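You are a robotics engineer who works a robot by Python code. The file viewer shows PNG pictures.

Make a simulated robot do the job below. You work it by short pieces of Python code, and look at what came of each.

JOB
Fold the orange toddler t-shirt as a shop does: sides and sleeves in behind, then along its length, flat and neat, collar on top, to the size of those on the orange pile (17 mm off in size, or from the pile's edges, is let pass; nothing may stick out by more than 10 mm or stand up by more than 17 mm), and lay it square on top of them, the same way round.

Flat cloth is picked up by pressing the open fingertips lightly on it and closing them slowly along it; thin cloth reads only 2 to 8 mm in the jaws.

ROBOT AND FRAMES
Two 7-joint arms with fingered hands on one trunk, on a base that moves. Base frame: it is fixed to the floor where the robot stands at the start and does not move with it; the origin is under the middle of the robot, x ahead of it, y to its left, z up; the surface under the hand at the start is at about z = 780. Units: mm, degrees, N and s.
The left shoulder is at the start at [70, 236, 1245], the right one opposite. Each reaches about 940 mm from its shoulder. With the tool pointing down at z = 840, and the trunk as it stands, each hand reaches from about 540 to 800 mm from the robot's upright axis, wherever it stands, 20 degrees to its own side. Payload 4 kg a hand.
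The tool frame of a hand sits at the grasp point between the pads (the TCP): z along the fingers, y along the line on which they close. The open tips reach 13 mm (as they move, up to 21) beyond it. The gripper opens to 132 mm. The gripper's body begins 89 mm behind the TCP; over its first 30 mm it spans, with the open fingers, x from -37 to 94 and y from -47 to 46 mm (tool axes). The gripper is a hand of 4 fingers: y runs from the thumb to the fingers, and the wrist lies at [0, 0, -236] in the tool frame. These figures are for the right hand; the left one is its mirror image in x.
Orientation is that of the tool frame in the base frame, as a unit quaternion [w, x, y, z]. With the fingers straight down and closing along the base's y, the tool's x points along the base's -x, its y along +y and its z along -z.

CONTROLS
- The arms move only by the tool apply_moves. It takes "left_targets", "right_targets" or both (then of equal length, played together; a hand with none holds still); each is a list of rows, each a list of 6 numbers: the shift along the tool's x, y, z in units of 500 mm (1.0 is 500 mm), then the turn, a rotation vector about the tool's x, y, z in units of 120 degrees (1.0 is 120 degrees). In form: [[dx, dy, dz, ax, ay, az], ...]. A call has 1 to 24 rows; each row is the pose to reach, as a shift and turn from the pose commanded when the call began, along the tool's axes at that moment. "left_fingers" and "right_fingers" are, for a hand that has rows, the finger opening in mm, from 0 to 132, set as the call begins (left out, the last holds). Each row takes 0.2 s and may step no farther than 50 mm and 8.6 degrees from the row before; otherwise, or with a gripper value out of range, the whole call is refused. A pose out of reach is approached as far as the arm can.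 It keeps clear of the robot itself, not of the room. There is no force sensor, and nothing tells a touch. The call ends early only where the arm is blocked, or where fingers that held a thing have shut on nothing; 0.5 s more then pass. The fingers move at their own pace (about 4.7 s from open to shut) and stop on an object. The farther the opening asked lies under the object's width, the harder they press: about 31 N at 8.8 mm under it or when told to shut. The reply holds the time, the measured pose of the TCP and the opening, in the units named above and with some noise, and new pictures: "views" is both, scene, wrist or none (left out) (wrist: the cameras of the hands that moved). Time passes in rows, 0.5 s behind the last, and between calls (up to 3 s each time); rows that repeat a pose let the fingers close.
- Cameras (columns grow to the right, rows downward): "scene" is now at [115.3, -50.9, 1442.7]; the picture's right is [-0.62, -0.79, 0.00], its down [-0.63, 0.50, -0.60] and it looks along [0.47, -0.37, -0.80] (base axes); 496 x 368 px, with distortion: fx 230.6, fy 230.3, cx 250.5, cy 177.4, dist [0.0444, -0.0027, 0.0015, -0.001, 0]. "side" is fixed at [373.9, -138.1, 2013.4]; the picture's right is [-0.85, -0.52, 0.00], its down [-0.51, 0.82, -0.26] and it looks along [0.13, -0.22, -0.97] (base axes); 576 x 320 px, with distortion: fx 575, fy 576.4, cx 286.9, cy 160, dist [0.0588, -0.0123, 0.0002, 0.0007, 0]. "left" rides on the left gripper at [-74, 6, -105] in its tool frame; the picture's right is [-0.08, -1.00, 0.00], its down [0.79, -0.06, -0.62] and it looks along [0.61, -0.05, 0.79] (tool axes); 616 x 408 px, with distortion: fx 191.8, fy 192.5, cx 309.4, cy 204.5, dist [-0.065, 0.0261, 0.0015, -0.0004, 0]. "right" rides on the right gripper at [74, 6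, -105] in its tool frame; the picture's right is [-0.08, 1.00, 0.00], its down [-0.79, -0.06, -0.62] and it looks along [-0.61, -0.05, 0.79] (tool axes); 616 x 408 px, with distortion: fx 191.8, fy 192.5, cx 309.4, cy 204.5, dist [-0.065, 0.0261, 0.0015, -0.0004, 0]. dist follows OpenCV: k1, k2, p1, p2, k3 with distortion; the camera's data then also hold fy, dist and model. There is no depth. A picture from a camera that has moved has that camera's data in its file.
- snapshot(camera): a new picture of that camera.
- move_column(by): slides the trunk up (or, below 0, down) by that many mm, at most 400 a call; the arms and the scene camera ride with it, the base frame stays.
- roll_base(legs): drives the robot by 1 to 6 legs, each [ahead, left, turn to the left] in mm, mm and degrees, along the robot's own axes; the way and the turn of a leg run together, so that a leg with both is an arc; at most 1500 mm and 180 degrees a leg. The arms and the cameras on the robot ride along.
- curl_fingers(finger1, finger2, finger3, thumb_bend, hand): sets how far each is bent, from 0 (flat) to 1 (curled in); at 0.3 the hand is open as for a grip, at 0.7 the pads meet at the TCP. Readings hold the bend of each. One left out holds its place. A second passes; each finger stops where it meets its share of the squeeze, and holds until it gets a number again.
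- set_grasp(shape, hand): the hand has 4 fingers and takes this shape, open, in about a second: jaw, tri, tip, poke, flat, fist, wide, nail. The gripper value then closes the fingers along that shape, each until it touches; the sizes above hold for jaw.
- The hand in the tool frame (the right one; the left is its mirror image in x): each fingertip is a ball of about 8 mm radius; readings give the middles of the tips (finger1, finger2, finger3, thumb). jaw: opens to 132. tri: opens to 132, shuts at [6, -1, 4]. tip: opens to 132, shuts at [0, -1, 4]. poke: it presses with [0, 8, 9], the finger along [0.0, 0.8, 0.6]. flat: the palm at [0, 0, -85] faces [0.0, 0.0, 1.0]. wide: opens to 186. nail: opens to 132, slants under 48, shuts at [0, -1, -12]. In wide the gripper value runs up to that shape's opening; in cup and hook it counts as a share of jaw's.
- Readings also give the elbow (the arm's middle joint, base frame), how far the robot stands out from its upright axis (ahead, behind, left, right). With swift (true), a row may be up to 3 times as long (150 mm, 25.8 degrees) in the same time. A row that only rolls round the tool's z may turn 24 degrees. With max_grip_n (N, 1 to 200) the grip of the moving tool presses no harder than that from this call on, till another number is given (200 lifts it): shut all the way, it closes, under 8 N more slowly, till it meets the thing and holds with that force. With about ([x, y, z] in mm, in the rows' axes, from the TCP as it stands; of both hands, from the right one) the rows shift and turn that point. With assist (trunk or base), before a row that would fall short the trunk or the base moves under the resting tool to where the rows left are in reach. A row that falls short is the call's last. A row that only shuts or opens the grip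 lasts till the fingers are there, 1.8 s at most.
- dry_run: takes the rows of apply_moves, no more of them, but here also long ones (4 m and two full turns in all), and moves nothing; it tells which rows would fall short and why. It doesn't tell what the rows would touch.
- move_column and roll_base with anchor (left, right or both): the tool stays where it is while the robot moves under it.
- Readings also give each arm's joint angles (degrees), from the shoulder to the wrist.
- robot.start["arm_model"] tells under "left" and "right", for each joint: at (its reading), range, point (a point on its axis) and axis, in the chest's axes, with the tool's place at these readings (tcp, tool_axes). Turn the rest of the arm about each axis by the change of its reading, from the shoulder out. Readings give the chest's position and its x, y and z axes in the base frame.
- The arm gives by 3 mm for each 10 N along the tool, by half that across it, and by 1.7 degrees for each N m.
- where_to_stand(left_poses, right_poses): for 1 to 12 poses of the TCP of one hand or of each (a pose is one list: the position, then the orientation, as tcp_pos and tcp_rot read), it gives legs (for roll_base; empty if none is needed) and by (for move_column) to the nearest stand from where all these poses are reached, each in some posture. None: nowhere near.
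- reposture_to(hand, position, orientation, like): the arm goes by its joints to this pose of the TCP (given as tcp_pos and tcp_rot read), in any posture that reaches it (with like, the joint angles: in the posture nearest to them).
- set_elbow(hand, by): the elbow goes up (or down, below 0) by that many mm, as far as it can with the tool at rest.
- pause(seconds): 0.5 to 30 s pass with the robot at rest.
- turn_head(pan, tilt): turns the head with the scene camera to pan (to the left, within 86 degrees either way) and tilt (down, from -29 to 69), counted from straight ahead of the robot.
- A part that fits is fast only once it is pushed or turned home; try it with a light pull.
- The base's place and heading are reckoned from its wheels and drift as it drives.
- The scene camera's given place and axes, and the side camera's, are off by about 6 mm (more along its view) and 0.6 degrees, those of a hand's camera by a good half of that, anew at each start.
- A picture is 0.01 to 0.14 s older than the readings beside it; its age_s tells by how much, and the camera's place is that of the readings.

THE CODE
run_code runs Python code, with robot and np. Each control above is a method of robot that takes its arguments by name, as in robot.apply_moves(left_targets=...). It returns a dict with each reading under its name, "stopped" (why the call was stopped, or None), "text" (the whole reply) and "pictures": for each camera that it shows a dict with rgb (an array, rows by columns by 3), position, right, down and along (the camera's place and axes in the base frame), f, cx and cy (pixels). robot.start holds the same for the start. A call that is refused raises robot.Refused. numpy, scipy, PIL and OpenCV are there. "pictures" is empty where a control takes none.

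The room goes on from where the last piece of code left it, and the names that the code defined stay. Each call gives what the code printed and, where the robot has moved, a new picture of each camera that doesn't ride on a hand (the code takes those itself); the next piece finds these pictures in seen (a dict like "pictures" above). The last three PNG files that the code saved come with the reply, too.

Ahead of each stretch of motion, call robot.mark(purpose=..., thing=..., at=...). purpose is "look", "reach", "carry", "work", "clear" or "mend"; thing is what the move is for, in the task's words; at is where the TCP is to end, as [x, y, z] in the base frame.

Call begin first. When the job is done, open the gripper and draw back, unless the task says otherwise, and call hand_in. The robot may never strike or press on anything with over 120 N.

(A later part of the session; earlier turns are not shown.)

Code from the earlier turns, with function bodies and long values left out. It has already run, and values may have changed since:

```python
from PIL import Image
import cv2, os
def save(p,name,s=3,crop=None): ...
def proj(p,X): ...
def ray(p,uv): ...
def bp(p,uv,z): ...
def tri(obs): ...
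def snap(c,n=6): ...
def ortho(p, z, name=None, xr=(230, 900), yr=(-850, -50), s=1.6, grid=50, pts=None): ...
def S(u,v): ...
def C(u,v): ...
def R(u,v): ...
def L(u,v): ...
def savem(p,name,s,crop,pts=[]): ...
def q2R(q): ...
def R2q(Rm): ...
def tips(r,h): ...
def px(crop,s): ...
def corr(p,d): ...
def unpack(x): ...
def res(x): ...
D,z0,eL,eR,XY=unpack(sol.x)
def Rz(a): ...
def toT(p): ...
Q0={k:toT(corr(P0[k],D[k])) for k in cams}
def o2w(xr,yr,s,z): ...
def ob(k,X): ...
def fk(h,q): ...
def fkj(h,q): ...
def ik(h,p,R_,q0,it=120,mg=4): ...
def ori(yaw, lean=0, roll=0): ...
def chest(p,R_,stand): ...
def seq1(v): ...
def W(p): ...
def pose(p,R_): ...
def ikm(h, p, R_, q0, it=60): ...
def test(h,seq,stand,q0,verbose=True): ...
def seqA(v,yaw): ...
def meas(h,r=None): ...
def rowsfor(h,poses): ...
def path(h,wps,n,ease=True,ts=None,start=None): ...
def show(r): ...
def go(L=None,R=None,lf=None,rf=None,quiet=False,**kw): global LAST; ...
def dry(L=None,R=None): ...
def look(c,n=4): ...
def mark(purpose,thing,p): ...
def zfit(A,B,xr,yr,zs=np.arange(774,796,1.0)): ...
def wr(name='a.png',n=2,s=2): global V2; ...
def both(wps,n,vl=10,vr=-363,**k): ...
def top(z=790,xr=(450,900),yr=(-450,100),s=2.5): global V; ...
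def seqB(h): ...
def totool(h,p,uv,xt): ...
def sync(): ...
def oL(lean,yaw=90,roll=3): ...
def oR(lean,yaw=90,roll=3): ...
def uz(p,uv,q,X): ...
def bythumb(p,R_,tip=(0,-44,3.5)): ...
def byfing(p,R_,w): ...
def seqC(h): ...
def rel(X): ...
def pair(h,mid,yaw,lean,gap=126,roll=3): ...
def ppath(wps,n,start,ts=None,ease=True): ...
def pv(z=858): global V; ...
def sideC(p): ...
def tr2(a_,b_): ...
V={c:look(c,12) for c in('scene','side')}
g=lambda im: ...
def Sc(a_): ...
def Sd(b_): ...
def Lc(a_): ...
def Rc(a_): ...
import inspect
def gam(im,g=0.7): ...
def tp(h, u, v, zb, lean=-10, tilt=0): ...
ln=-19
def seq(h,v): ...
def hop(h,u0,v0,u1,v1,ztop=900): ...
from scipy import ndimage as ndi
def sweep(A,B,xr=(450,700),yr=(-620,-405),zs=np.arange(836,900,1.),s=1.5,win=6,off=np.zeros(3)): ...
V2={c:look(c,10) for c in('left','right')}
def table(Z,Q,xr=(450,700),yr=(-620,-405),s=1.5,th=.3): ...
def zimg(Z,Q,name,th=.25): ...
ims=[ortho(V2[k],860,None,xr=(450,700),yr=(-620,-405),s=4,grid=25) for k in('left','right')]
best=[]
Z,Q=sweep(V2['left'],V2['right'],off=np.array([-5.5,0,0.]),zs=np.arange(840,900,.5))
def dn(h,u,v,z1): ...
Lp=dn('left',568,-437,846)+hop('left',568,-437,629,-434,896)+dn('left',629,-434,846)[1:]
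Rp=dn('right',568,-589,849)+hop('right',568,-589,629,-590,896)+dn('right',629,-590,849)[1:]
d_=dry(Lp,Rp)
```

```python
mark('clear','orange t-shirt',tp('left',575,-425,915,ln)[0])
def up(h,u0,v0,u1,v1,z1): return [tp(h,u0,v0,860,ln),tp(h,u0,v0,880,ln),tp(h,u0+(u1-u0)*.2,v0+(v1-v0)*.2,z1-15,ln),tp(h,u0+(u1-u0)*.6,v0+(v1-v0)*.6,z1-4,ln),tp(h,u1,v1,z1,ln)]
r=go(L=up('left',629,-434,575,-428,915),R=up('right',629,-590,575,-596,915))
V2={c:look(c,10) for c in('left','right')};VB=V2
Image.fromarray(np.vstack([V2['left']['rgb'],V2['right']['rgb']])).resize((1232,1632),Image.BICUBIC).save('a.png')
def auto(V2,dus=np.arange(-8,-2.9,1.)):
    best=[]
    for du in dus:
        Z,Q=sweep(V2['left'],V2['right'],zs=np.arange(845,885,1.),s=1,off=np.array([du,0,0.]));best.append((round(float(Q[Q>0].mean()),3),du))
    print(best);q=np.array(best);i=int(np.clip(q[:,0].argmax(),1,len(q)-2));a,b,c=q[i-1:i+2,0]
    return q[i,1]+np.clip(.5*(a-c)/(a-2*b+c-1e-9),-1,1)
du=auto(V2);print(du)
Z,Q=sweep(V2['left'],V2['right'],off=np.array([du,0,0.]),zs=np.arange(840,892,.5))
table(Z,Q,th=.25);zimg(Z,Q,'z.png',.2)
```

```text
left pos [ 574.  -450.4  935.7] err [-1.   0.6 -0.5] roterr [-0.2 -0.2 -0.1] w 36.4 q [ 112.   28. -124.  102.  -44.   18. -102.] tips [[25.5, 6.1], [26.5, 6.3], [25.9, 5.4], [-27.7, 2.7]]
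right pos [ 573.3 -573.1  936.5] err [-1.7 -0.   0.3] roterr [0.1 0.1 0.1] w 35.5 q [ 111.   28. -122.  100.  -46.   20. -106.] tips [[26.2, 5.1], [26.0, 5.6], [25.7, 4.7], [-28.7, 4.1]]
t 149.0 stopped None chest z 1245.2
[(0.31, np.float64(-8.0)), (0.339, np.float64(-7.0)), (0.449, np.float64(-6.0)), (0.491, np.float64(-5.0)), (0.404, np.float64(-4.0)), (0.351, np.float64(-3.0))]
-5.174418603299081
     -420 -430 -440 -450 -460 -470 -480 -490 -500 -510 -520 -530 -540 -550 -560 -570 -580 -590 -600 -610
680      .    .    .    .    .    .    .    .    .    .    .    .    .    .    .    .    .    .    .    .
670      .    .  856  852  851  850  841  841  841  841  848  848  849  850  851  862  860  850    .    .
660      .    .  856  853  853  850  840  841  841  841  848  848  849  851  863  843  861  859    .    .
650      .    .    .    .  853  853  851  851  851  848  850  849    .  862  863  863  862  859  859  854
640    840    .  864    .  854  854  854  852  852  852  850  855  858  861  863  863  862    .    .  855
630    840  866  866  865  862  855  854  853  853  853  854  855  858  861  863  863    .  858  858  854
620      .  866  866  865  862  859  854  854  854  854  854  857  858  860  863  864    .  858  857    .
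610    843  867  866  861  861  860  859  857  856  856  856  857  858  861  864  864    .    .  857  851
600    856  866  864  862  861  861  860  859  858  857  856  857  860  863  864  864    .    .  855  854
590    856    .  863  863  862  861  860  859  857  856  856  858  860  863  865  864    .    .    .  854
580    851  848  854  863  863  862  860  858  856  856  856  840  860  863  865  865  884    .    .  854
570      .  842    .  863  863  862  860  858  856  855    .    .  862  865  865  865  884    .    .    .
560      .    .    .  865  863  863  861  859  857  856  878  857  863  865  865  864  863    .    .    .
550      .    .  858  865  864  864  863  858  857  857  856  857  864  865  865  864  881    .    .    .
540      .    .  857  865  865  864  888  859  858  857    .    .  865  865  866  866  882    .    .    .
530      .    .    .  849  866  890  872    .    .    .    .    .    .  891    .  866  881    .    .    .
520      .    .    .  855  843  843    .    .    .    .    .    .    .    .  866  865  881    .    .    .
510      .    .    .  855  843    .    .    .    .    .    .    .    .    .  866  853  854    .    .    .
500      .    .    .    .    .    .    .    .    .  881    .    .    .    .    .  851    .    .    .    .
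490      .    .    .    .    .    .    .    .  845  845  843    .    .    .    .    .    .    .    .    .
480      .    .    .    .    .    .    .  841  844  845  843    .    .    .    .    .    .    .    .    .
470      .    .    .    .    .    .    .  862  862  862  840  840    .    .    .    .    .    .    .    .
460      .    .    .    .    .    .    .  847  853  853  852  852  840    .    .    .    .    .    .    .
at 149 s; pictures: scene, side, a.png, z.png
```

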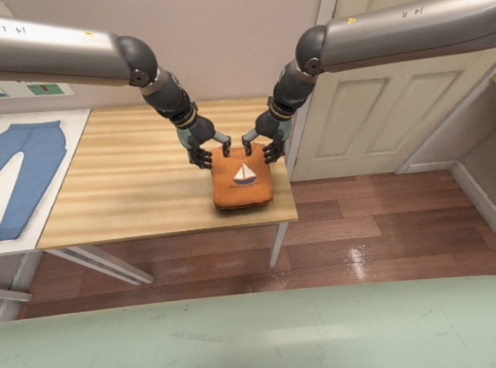

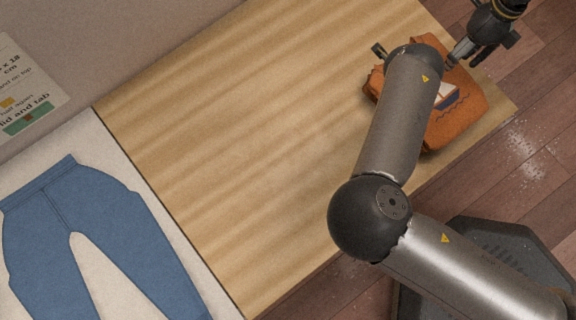

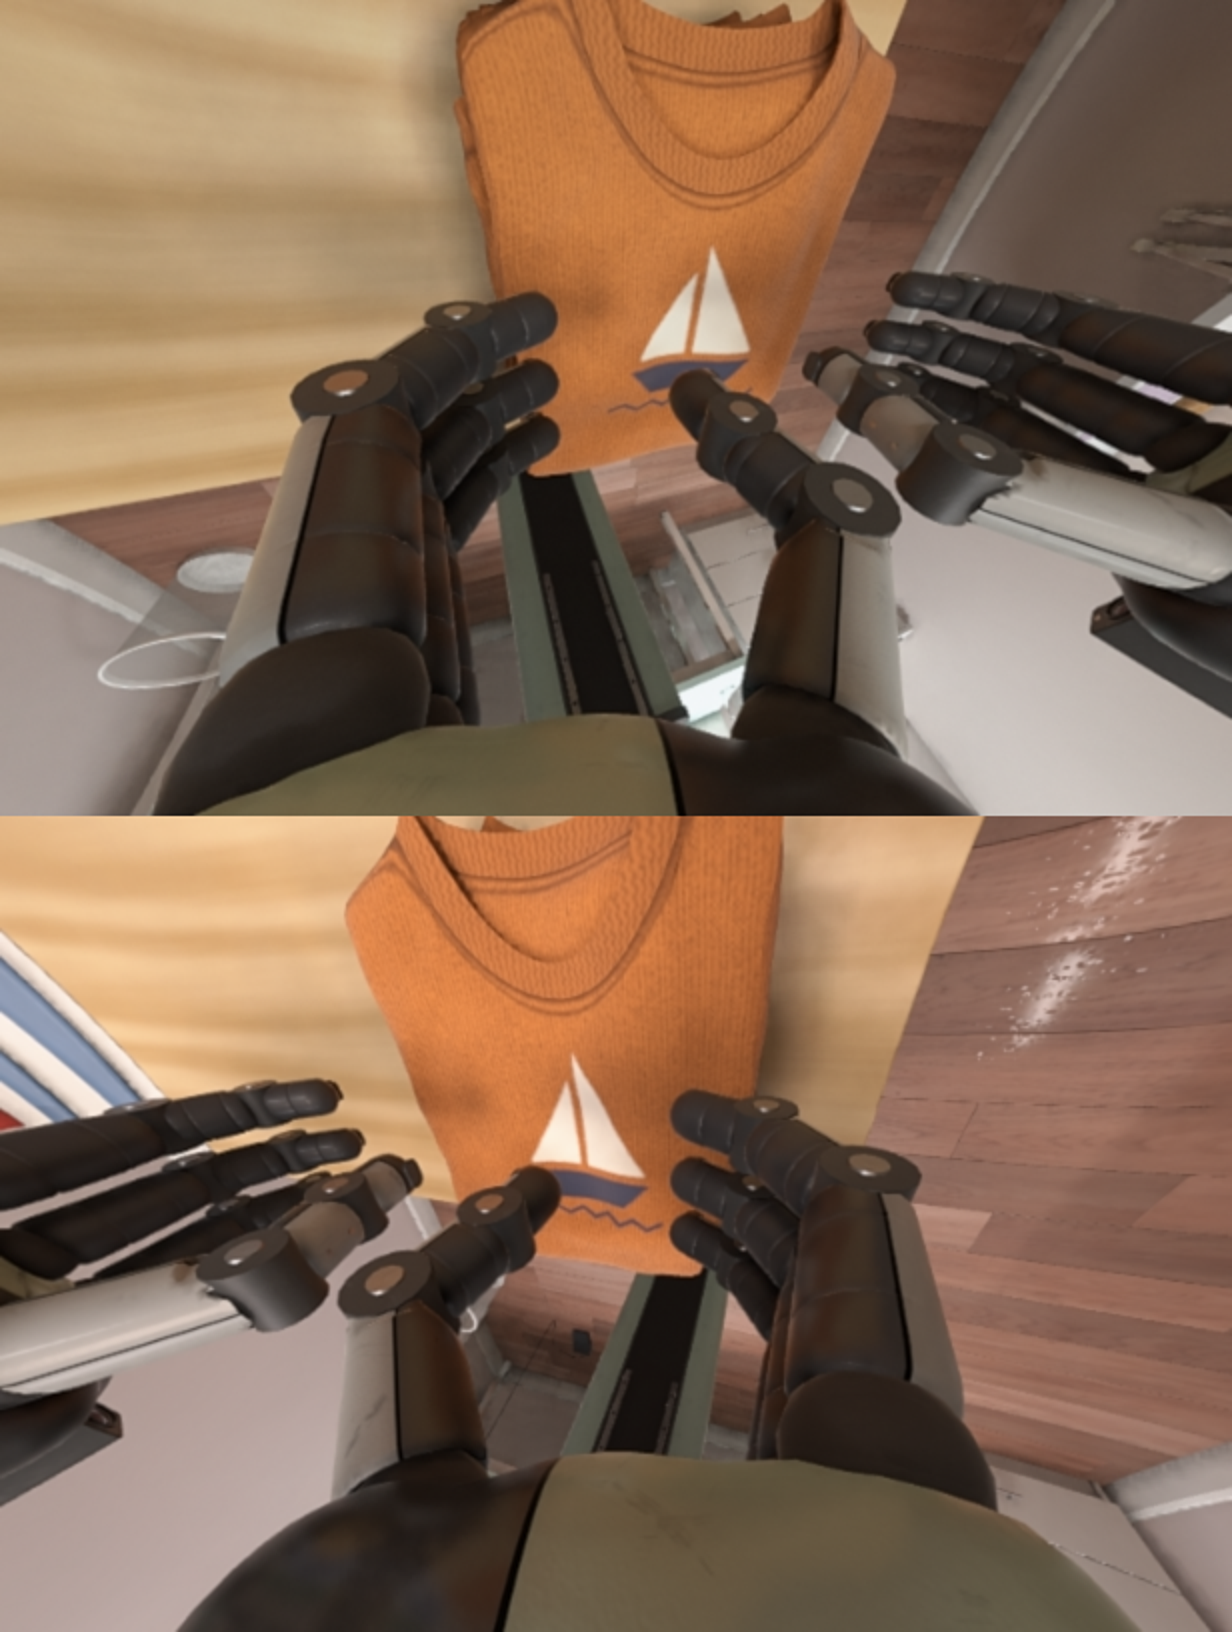

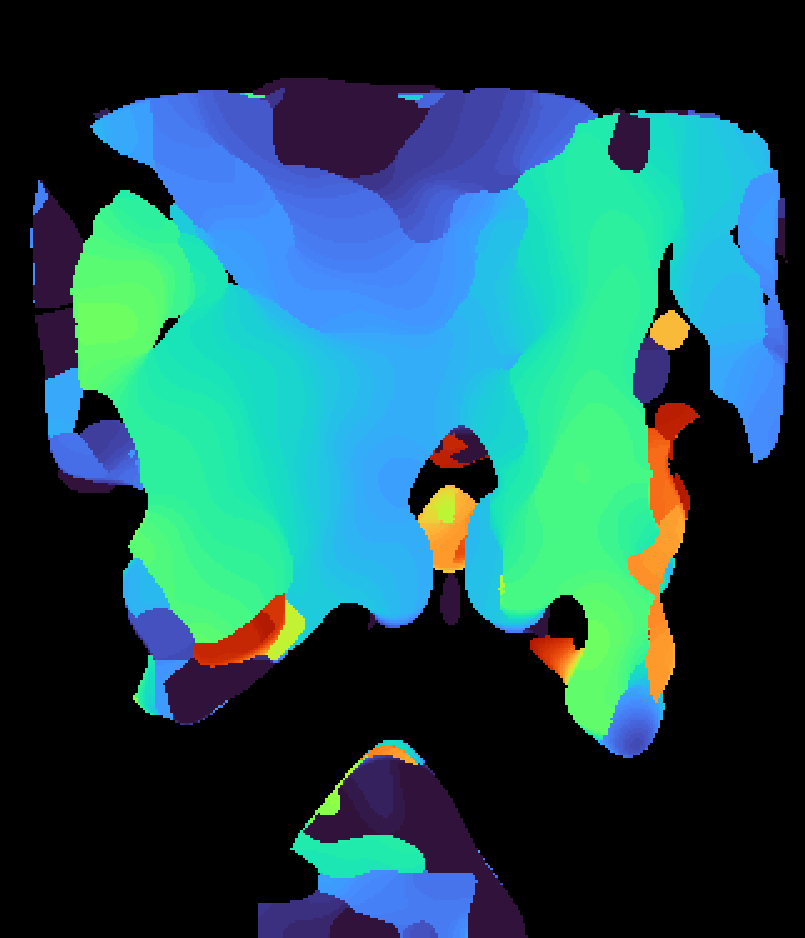

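```python
mark('clear','orange t-shirt',tp('left',450,-420,918,ln)[0])
Lp=path('left',[tp('left',450,-420,918,ln)],6);Rp=path('right',[tp('right',450,-604,918,ln)],6)
d_=dry(Lp,Rp)
if 'every row is in reach' in d_['text']:
    r=go(L=Lp,R=Rp)
    V2={c:look(c,10) for c in('left','right')};VC=V2
    Image.fromarray(np.vstack([V2['left']['rgb'],V2['right']['rgb']])).resize((1232,1632),Image.BICUBIC).save('a.png')
    du=auto(V2);print(du)
    Z,Q=sweep(V2['left'],V2['right'],off=np.array([du,0,0.]),zs=np.arange(840,892,.5))
    table(Z,Q,th=.25);zimg(Z,Q,'z.png',.2)
```

```text
every row is in reach
left fingertips at the last pose, as now bent (base frame): [[293.0, -560.0, 923.0], [271.0, -551.0, 923.0], [250.0, -543.0, 924.0], [254.0, -597.0, 943.0]]
right fingertips at the last pose, as now bent (base frame): [[227.0, -732.0, 926.0], [205.0, -723.0, 926.0], [184.0, -716.0, 926.0], [223.0, -676.0, 945.0]]
left pos [ 448.4 -442.5  938.1] err [-1.6  0.5 -1.1] roterr [-0.1 -0.5 -0.1] w 36.4 q [ 115.   36. -123.  128.  -45.    5.  -90.] tips [[25.5, 6.1], [26.5, 6.3], [25.9, 5.4], [-27.7, 2.7]]
right pos [ 447.9 -581.4  940. ] err [-2.1 -0.4  0.8] roterr [-0.2 -0.1  0.1] w 35.5 q [ 114.   37. -121.  126.  -47.    7.  -94.] tips [[26.2, 5.1], [26.0, 5.6], [25.7, 4.7], [-28.7, 4.1]]
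t 150.6 stopped None chest z 1245.6
[(0.204, np.float64(-8.0)), (0.215, np.float64(-7.0)), (0.263, np.float64(-6.0)), (0.424, np.float64(-5.0)), (0.423, np.float64(-4.0)), (0.266, np.float64(-3.0))]
-4.506172842554489
     -420 -430 -440 -450 -460 -470 -480 -490 -500 -510 -520 -530 -540 -550 -560 -570 -580 -590 -600 -610
680      .    .    .    .    .    .    .    .    .    .    .    .    .    .    .    .    .    .    .    .
670      .    .    .    .    .    .    .    .    .    .    .    .    .    .    .    .    .    .    .    .
660      .    .    .    .    .    .    .    .    .    .    .    .    .    .    .    .    .    .    .    .
650      .    .    .    .    .    .    .    .    .    .    .    .    .    .    .    .    .    .    .    .
640      .    .    .    .    .    .    .    .    .    .    .    .    .    .    .    .    .    .    .    .
630      .    .    .    .    .    .    .    .    .    .    .    .    .    .    .    .    .    .    .    .
620      .    .    .    .    .    .    .    .    .    .    .    .    .    .    .    .    .    .    .    .
610      .    .    .    .    .    .    .    .    .    .    .    .    .    .    .    .    .    .    .    .
600      .    .    .    .    .    .    .    .    .    .    .    .    .    .    .    .    .    .    .    .
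590      .    .    .    .    .    .    .    .    .    .    .    .    .    .    .    .    .    .    .    .
580      .    .    .    .    .    .    .    .    .    .    .    .    .    .    .    .    .    .    .    .
570      .    .    .    .    .    .    .    .    .    .    .    .    .    .    .    .    .    .    .    .
560      .    .    .    .    .    .    .    .    .    .    .    .    .    .    .    .    .    .    .    .
550      .    .    .    .  865  864  864  861  859  857  857  840  858    .    .    .    .    .    .    .
540      .  856    .  866  866  865  865  861  860  857  857  871  859  865  866  866    .  861    .    .
530      .    .  869  867  866  866  866  865    .    .    .    .    .    .  866  865    .  862    .    .
520      .    .  869  867  866  866  865  864  863    .    .    .    .    .  866  867    .  864    .  855
510      .    .    .  864  863  861  861  862  862  861  845  846  849  867  868  868  867  865  857  844
500      .    .  865  864  861  860  860  861  861  861  860  846  849  868  868  868  867    .  858  858
490      .    .  865  863  861  860  860  861  862  863  863  867  868  869  868    .    .  857  858  858
480      .  866  864  863  862  862  862  862  862  863  863  864  866  872    .  863    .  858  857    .
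470      .  865  864  863  862  862  862  862  862  862    .    .  872  872  861  861    .    .    .    .
460      .    .    .    .    .  861  861    .    .    .    .    .    .  860  860  856    .  844    .    .
at 151 s; pictures: scene, side, a.png, z.png
```

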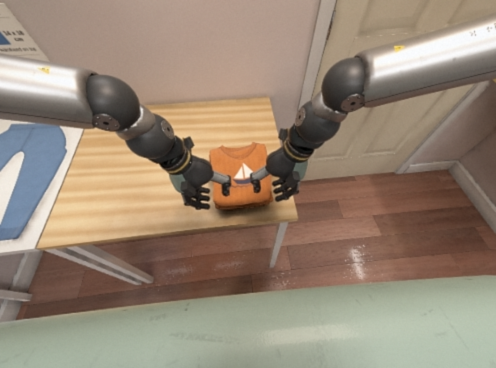

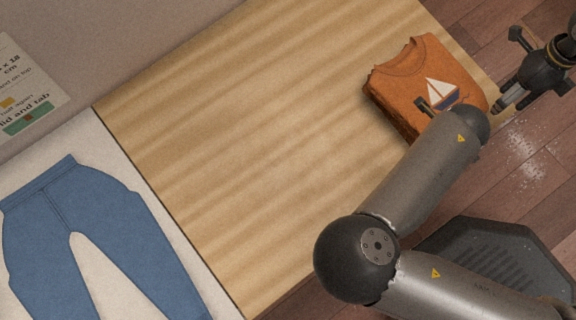

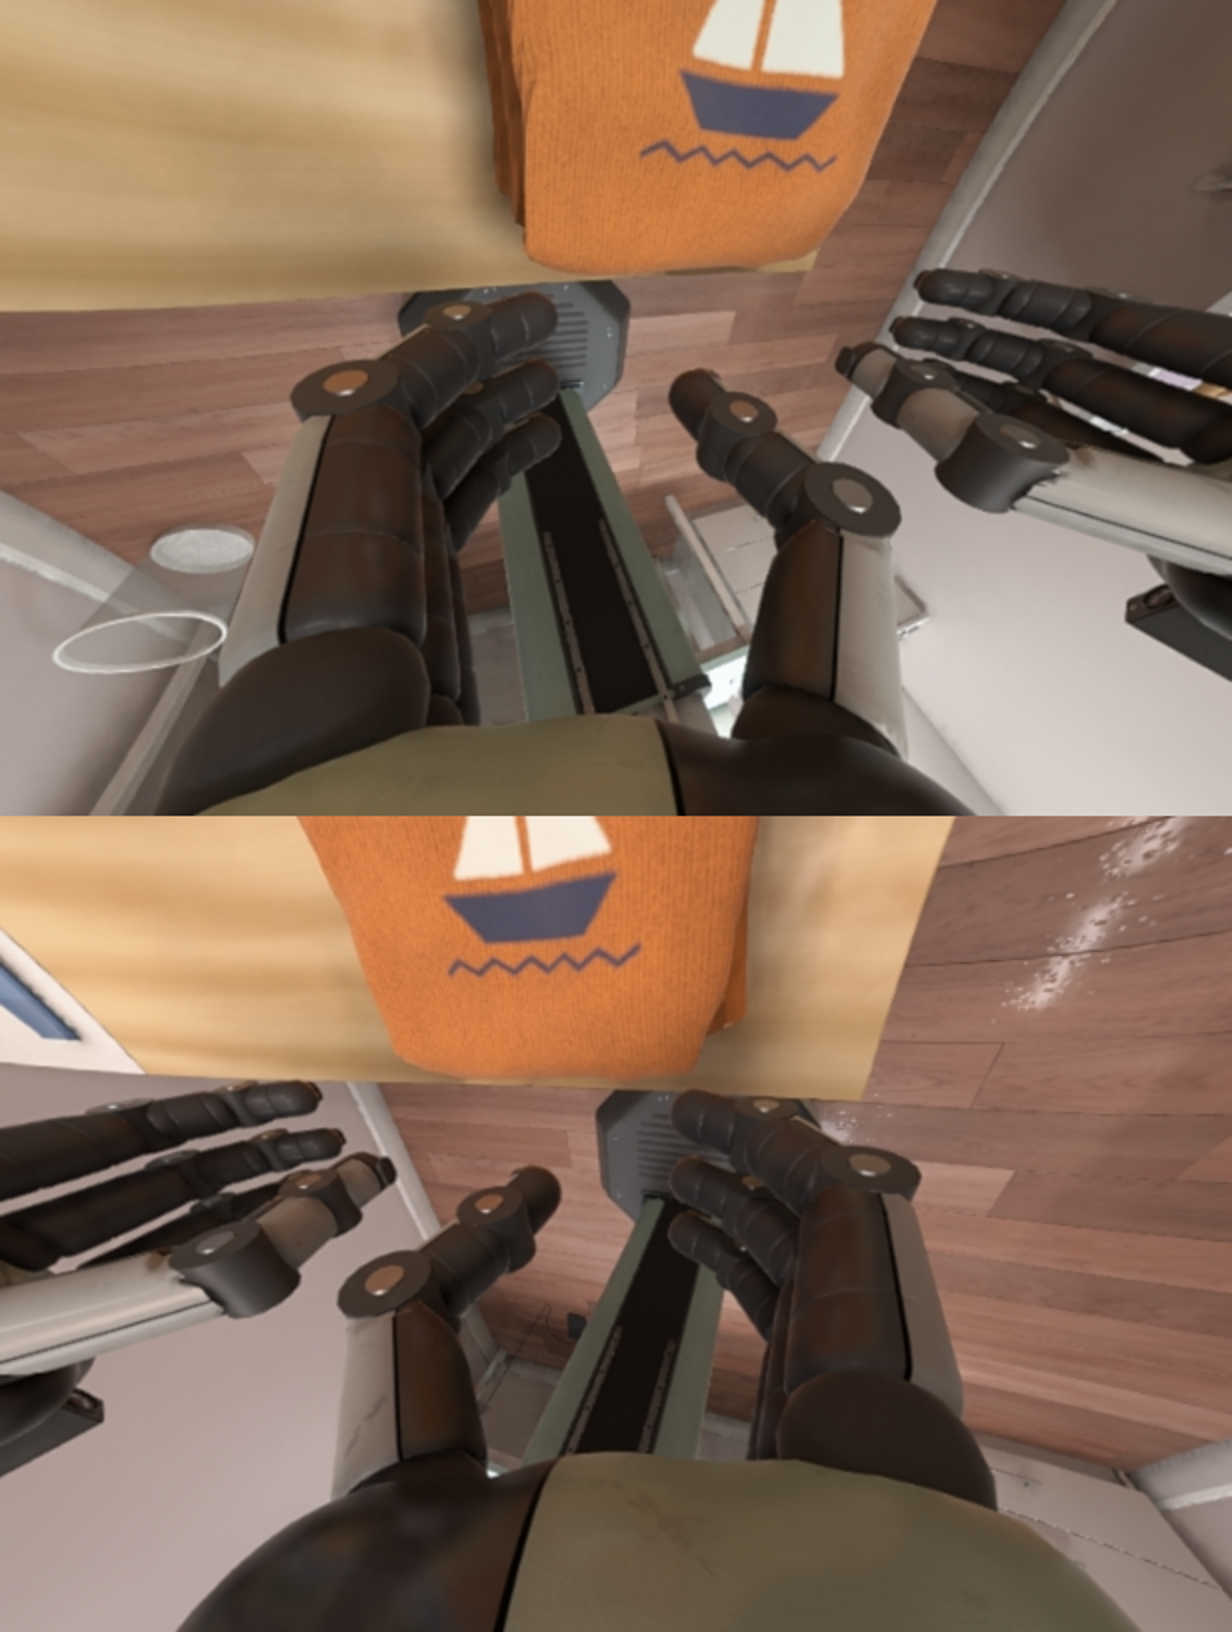

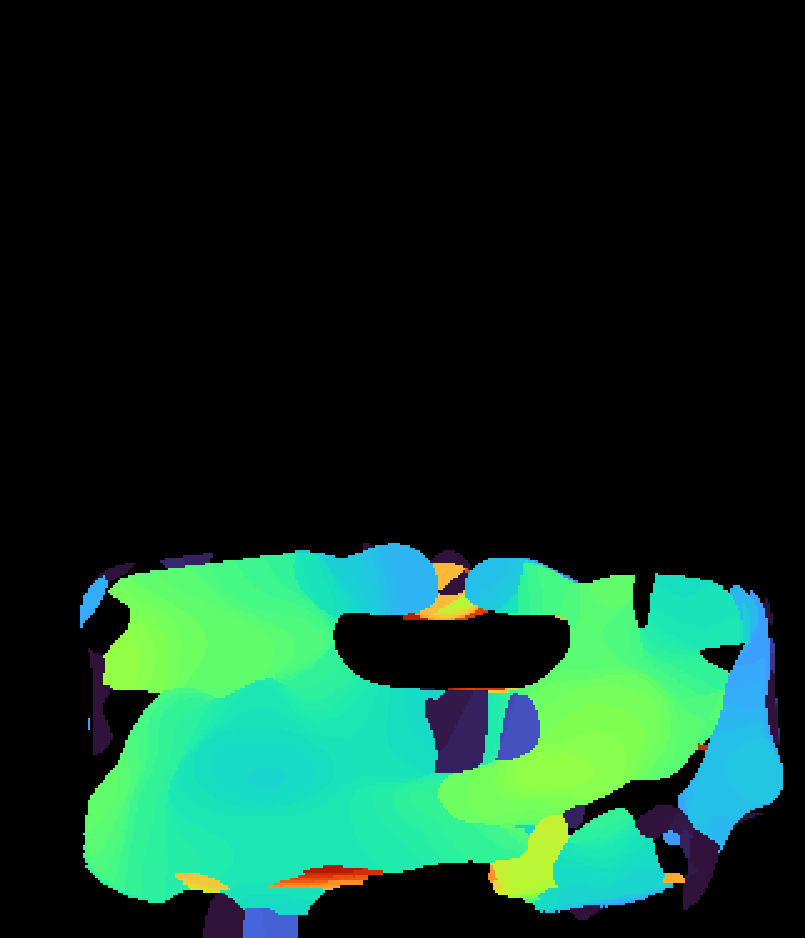

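```python
def oo(p,z,xr,yr,s=5): return ortho(dict(p,rgb=gam(p['rgb'],.8)),z,None,xr=xr,yr=yr,s=s,grid=10)
print([ (k,VV[k]['position'].round(0)) for VV in(VB,VC) for k in VV])
a=np.hstack([oo(VC['left'],857,(440,560),(-480,-400),8),oo(VC['right'],855,(440,560),(-630,-550),8)])
Image.fromarray(a).save('a.png')
a=np.hstack([oo(VB['left'],857,(550,700),(-480,-400),8),oo(VB['right'],855,(550,700),(-630,-550),8)])
Image.fromarray(a).save('b.png')
pv(858)
```

```text
[('left', array([ 644., -413., 1031.])), ('right', array([ 646., -614., 1035.])), ('left', array([ 517., -405., 1034.])), ('right', array([ 521., -622., 1039.]))]
at 151 s; pictures: a.png, b.png, o2.png
```

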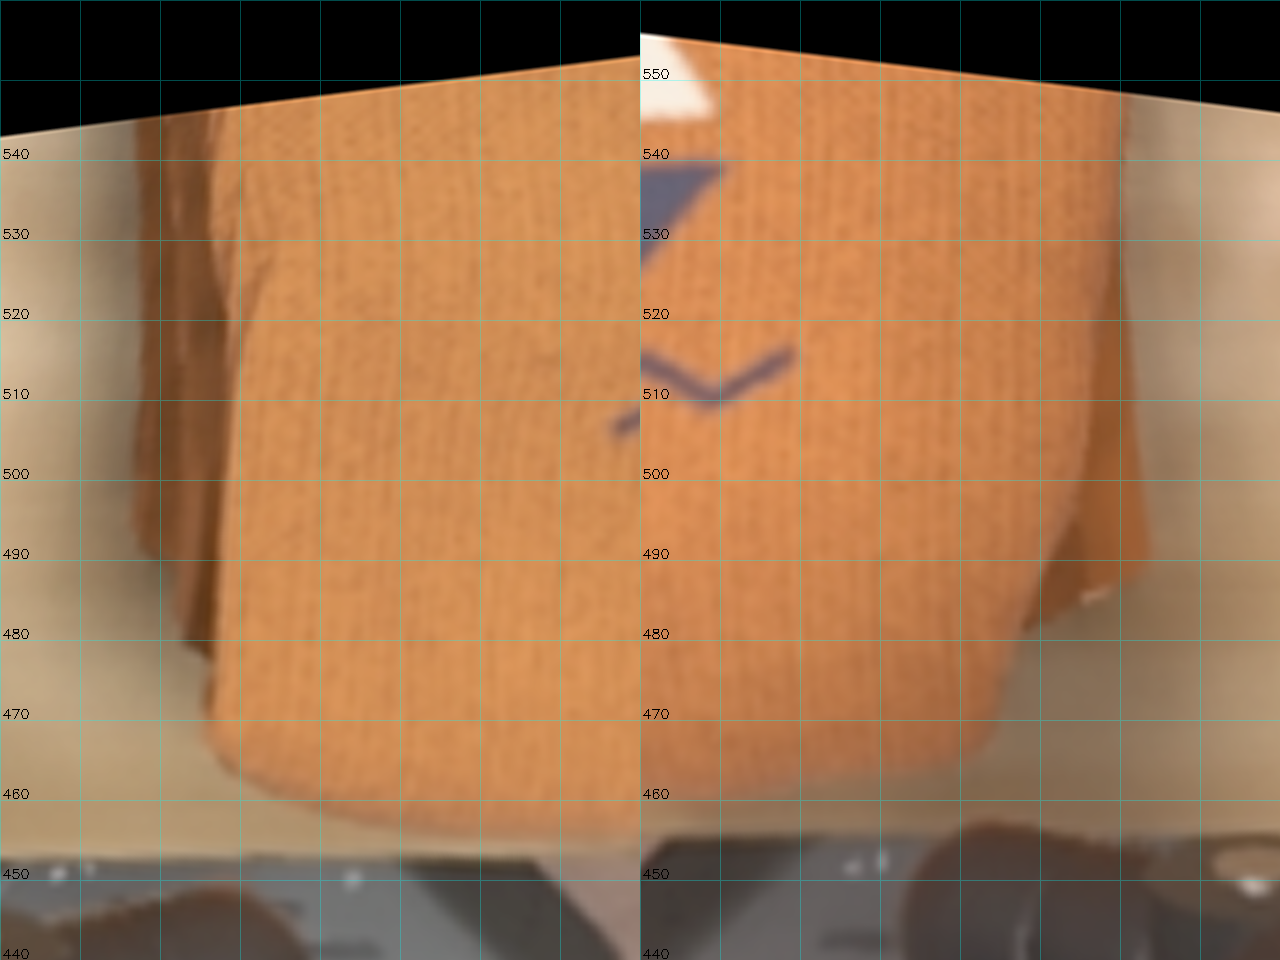

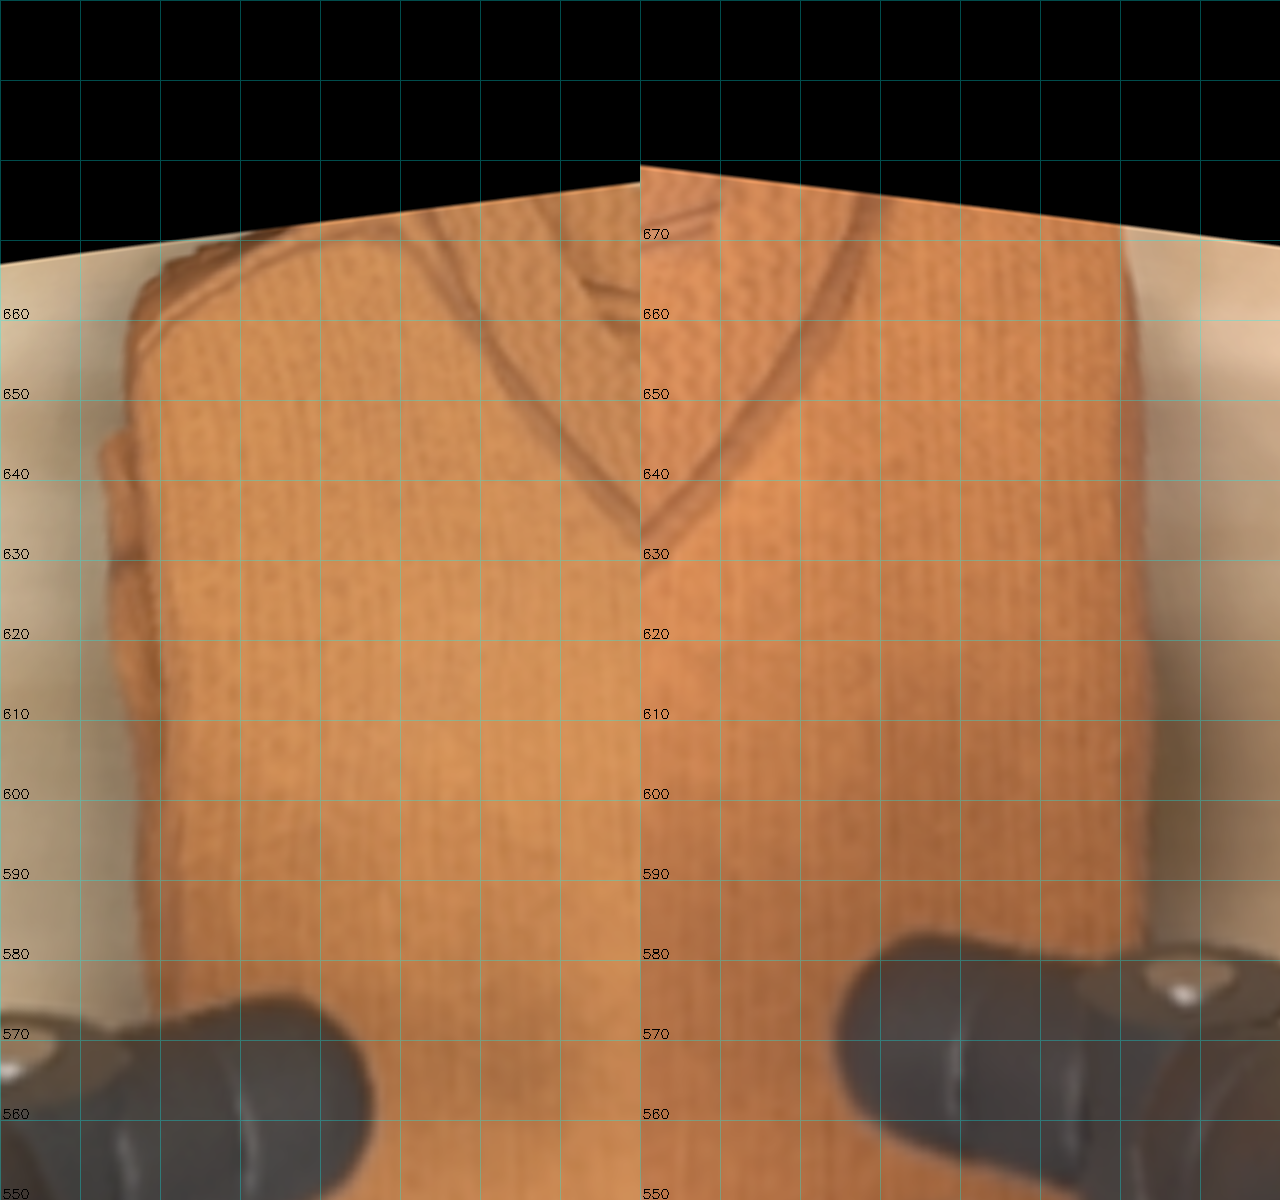

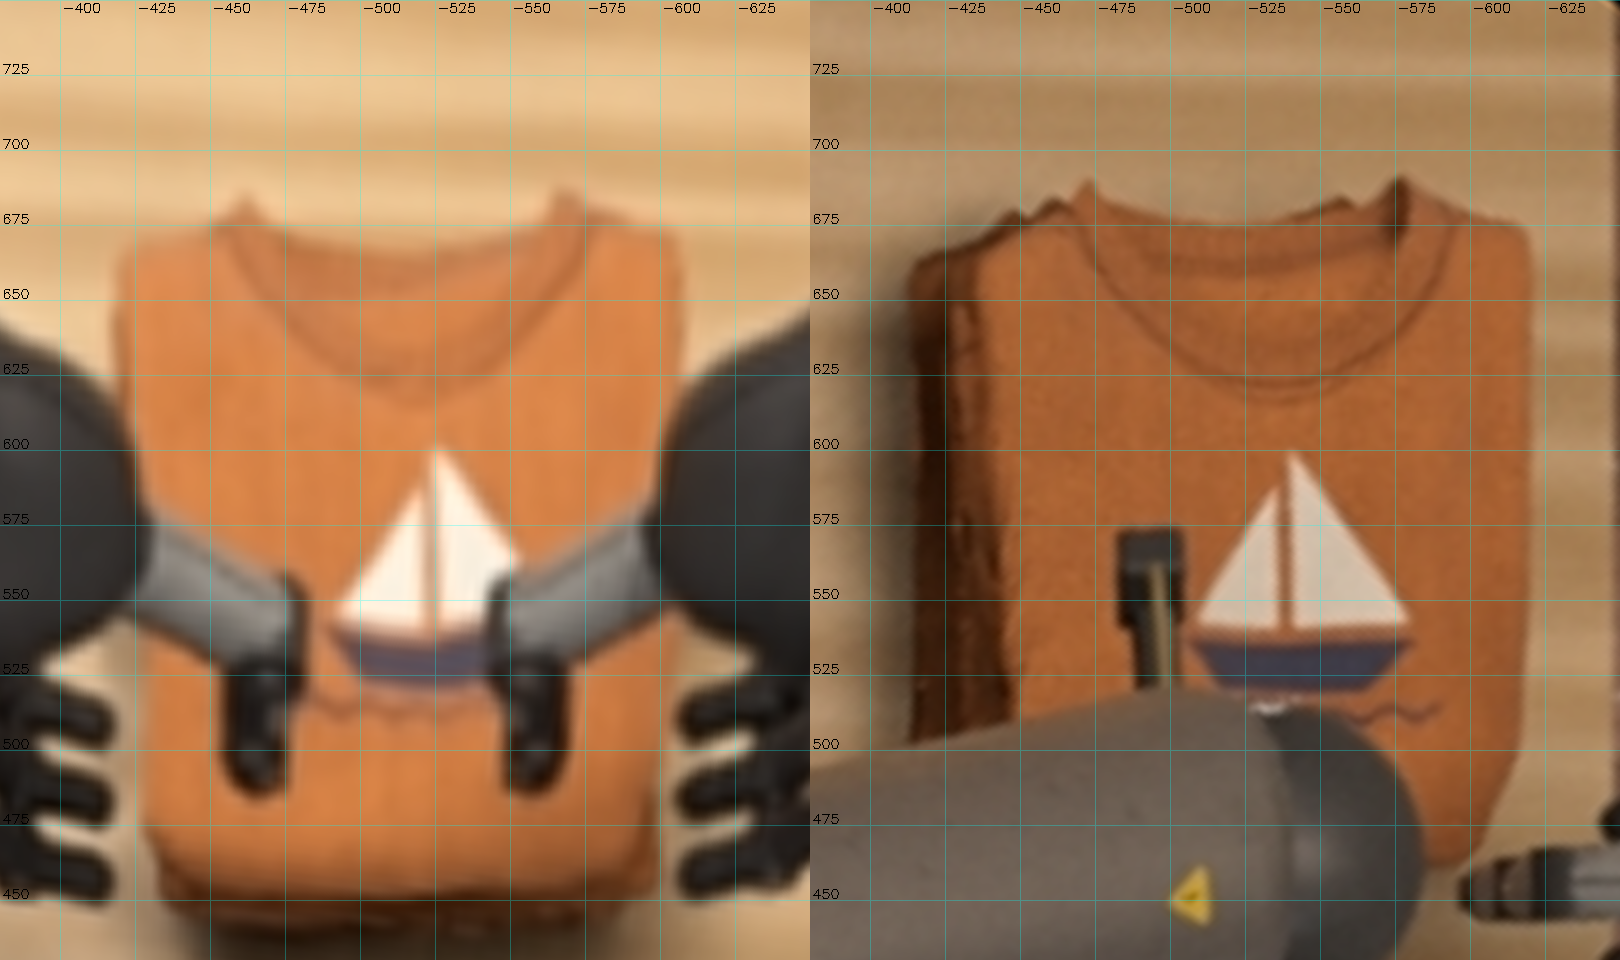

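```python
names=[]
for k,v in list(globals().items()):
    if isinstance(v,dict):
        if 'rgb' in v: names.append((k,np.round(v['position']).tolist()))
        else:
            for kk,vv in v.items():
                if isinstance(vv,dict) and 'rgb' in vv: names.append((k,kk,np.round(vv['position']).tolist()))
for n in names: print(n)
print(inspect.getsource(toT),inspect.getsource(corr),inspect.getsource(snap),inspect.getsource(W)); print(D)
s0=robot.start['pictures']['side']['rgb']; V['side']=look('side',16); s1=V['side']['rgb']
cr=(350,20,505,165)
f=lambda im:cv2.resize(gam(im[cr[1]:cr[3],cr[0]:cr[2]],.75),None,fx=6,fy=6,interpolation=cv2.INTER_CUBIC)
Image.fromarray(np.hstack([f(s0),f(s1)])).save('a.png')
```

```text
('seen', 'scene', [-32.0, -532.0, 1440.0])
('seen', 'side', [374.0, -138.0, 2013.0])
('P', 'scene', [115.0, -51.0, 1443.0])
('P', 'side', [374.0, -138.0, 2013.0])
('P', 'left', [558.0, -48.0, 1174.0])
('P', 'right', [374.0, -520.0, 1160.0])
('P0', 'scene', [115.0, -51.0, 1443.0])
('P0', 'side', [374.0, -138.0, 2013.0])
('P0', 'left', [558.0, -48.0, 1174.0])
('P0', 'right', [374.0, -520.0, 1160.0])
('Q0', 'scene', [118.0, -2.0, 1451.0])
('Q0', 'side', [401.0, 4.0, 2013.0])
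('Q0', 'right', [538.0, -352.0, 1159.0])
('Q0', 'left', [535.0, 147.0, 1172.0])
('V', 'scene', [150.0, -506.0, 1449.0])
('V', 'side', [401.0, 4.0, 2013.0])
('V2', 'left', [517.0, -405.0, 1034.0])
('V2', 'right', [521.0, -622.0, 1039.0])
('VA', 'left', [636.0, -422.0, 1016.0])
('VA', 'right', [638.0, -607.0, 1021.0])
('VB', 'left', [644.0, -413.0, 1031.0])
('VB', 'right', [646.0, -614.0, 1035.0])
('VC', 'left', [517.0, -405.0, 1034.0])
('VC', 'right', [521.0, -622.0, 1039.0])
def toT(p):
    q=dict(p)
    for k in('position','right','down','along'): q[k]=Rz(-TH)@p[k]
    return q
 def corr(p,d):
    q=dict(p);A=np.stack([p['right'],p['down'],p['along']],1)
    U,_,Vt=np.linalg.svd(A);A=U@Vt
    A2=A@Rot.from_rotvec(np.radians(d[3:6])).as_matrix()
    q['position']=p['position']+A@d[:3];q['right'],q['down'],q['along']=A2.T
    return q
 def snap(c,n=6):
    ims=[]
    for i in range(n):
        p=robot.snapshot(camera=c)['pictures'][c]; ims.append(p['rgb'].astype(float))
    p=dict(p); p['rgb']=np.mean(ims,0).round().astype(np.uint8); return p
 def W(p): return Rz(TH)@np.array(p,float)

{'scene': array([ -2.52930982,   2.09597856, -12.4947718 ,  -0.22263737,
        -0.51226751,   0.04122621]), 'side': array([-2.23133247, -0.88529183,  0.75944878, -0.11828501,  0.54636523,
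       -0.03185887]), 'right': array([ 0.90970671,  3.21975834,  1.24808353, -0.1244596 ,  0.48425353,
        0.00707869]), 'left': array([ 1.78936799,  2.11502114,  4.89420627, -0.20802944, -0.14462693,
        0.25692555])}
at 151 s; pictures: a.png
```

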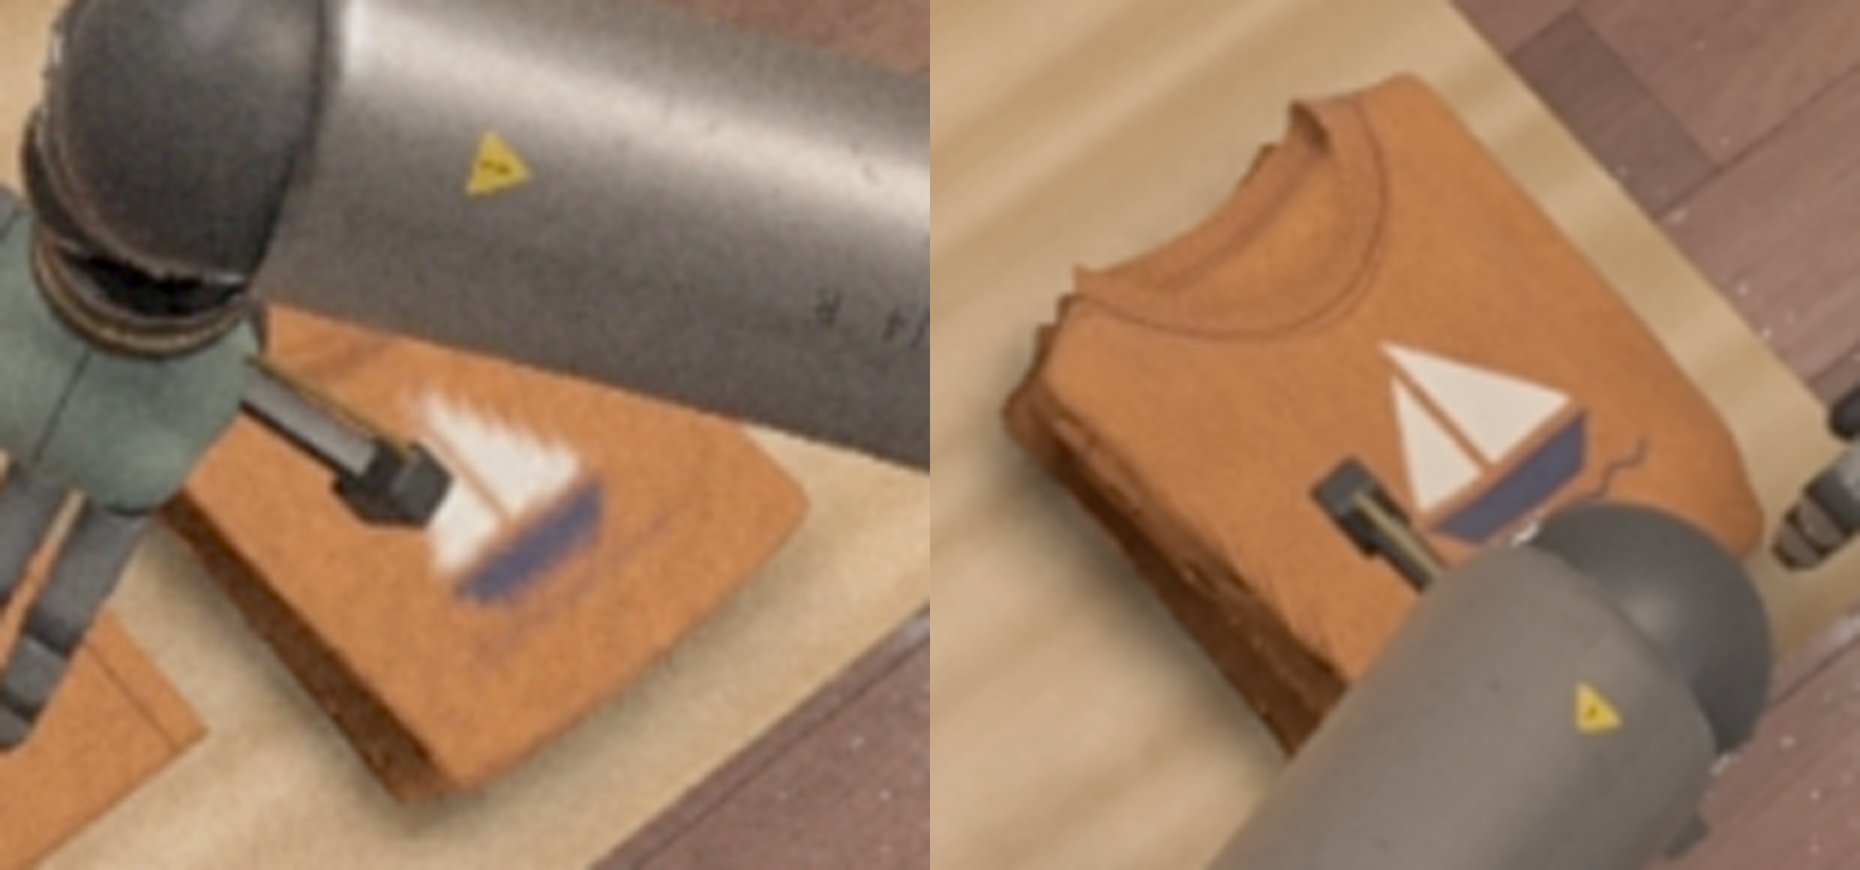

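```python
ims=[ortho(Q0[k],840,None,xr=(430,730),yr=(-650,-390),s=2.4,grid=25) for k in('scene','side','right')]
Image.fromarray(np.hstack(ims)).save('a.png')
import os,glob
print(sorted([(round(os.path.getmtime(f)),f) for f in glob.glob('*.png')]))
```

```text
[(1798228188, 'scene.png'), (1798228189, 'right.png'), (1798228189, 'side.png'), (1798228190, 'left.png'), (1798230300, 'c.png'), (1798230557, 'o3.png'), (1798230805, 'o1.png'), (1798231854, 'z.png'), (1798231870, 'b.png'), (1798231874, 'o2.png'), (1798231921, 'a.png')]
at 151 s; pictures: a.png
```

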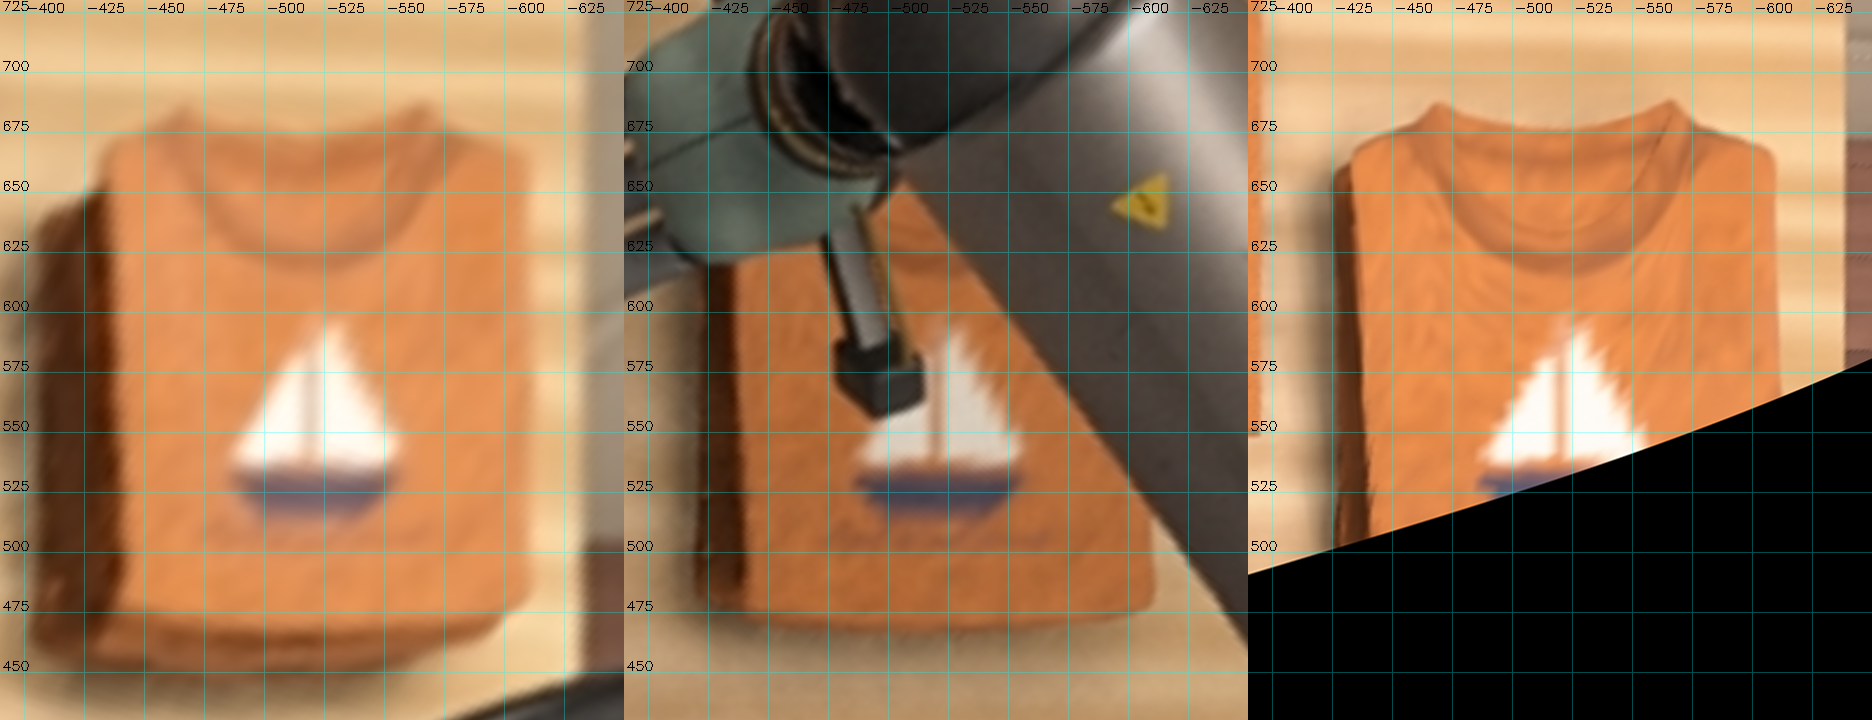

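```python
V['scene']=look('scene',24)
def edges(p,z,us,vr=(-640,-395)):
    s=4;im=ortho(p,z,None,xr=(430,730),yr=vr,s=s,grid=0).astype(float)
    out=[]
    for u in us:
        row=im[int((730-u-5)*s):int((730-u+5)*s)].mean(0);g=row[:,1]
        vs=vr[1]-np.arange(len(g))/s;d=np.gradient(ndi.gaussian_filter1d(g,3))
        mL=(vs<-405)&(vs>-445);mR=(vs<-585)&(vs>-628)
        out.append((u,float(vs[mL][d[mL].argmin()]),float(vs[mR][d[mR].argmax()])))
    return [(u,a,b,a-b) for u,a,b in out]
for e in edges(V['scene'],861,[660,650,640,630,620,610]):print('scene',e)
for e in edges(V['side'],862,[660,640,620,600,580,560,540,520]):print('side',e)
for e in edges(Q0['side'],838,[500,490]):print('pile side',e)
for e in edges(Q0['right'],838,[655,640,620,600,580]):print('pile right',e)
for e in edges(Q0['scene'],838,[655,640,620,600,580,540,500]):print('pile scene',e)
# same-arm stereo for height scale
for k in('left','right'):
    bst=None
    for dv in np.arange(-2,2.1,.5):
        Z_,Q_=sweep(VB[k],VC[k],xr=(490,560),yr=(-580,-440),zs=np.arange(848,884,.5),s=1.5,off=np.array([0,dv,0.]))
        sc=Q_[Q_>0].mean()
        if bst is None or sc>bst[0]:bst=(sc,dv,Z_,Q_)
    sc,dv,Z_,Q_=bst;print(k,sc,dv)
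    for u in(545,535,525,515,505):print(u,[ (float(Z_[int((560-u)*1.5),int((-440-v)*1.5)]) if Q_[int((560-u)*1.5),int((-440-v)*1.5)]>.35 else None) for v in range(-450,-575,-10)])
```

```text
scene (660, -419.25, -606.5, 187.25)
scene (650, -418.75, -607.5, 188.75)
scene (640, -417.0, -607.75, 190.75)
scene (630, -418.0, -607.25, 189.25)
scene (620, -419.5, -605.5, 186.0)
scene (610, -430.25, -593.5, 163.25)
side (660, -412.5, -618.5, 206.0)
side (640, -431.0, -618.5, 187.5)
side (620, -414.25, -618.25, 204.0)
side (600, -415.5, -618.25, 202.75)
side (580, -413.75, -618.25, 204.5)
side (560, -412.75, -617.75, 205.0)
side (540, -412.75, -617.0, 204.25)
side (520, -412.5, -615.5, 203.0)
pile side (500, -419.75, -611.25, 191.5)
pile side (490, -419.75, -612.25, 192.5)
pile right (655, -425.5, -611.5, 186.0)
pile right (640, -425.5, -611.25, 185.75)
pile right (620, -426.5, -611.75, 185.25)
pile right (600, -427.5, -612.5, 185.0)
pile right (580, -427.5, -613.0, 185.5)
pile scene (655, -430.5, -612.5, 182.0)
pile scene (640, -408.75, -611.25, 202.5)
pile scene (620, -407.5, -612.25, 204.75)
pile scene (600, -407.75, -613.25, 205.5)
pile scene (580, -407.0, -614.25, 207.25)
pile scene (540, -406.75, -612.5, 205.75)
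pile scene (500, -406.5, -612.5, 206.0)
left 0.49836546 0.0
545 [None, 873.0, 872.0, 871.5, 863.0, 862.0, 861.5, 853.5, 864.5, 867.0, 868.0, 870.5, 870.0]
535 [None, 874.0, 873.0, 872.5, None, None, None, None, None, None, 878.5, 875.5, 871.0]
525 [None, 874.0, 873.5, 873.0, 872.0, None, None, None, None, None, 875.5, 873.5, 871.5]
515 [None, None, None, 870.0, 870.0, 869.5, None, None, None, None, None, 874.0, 873.5]
505 [None, 869.5, 869.0, 870.0, 870.0, 869.5, 868.5, None, None, None, None, None, 873.0]
right 0.49180785 0.0
545 [883.5, 872.5, 872.0, None, 863.0, None, 865.0, 864.5, 853.5, 866.0, None, None, 872.5]
535 [875.0, None, None, 862.5, None, None, None, None, None, None, None, None, 873.0]
525 [None, None, None, None, None, None, None, None, None, None, None, 874.0, 874.0]
515 [None, None, None, None, None, None, None, 868.0, 868.0, 869.5, 874.0, 875.0, 875.0]
505 [None, None, None, None, None, None, 868.5, 868.5, 869.5, 857.5, 875.5, 876.5, 876.5]
at 151 s; pictures: none, as the robot has not moved
```

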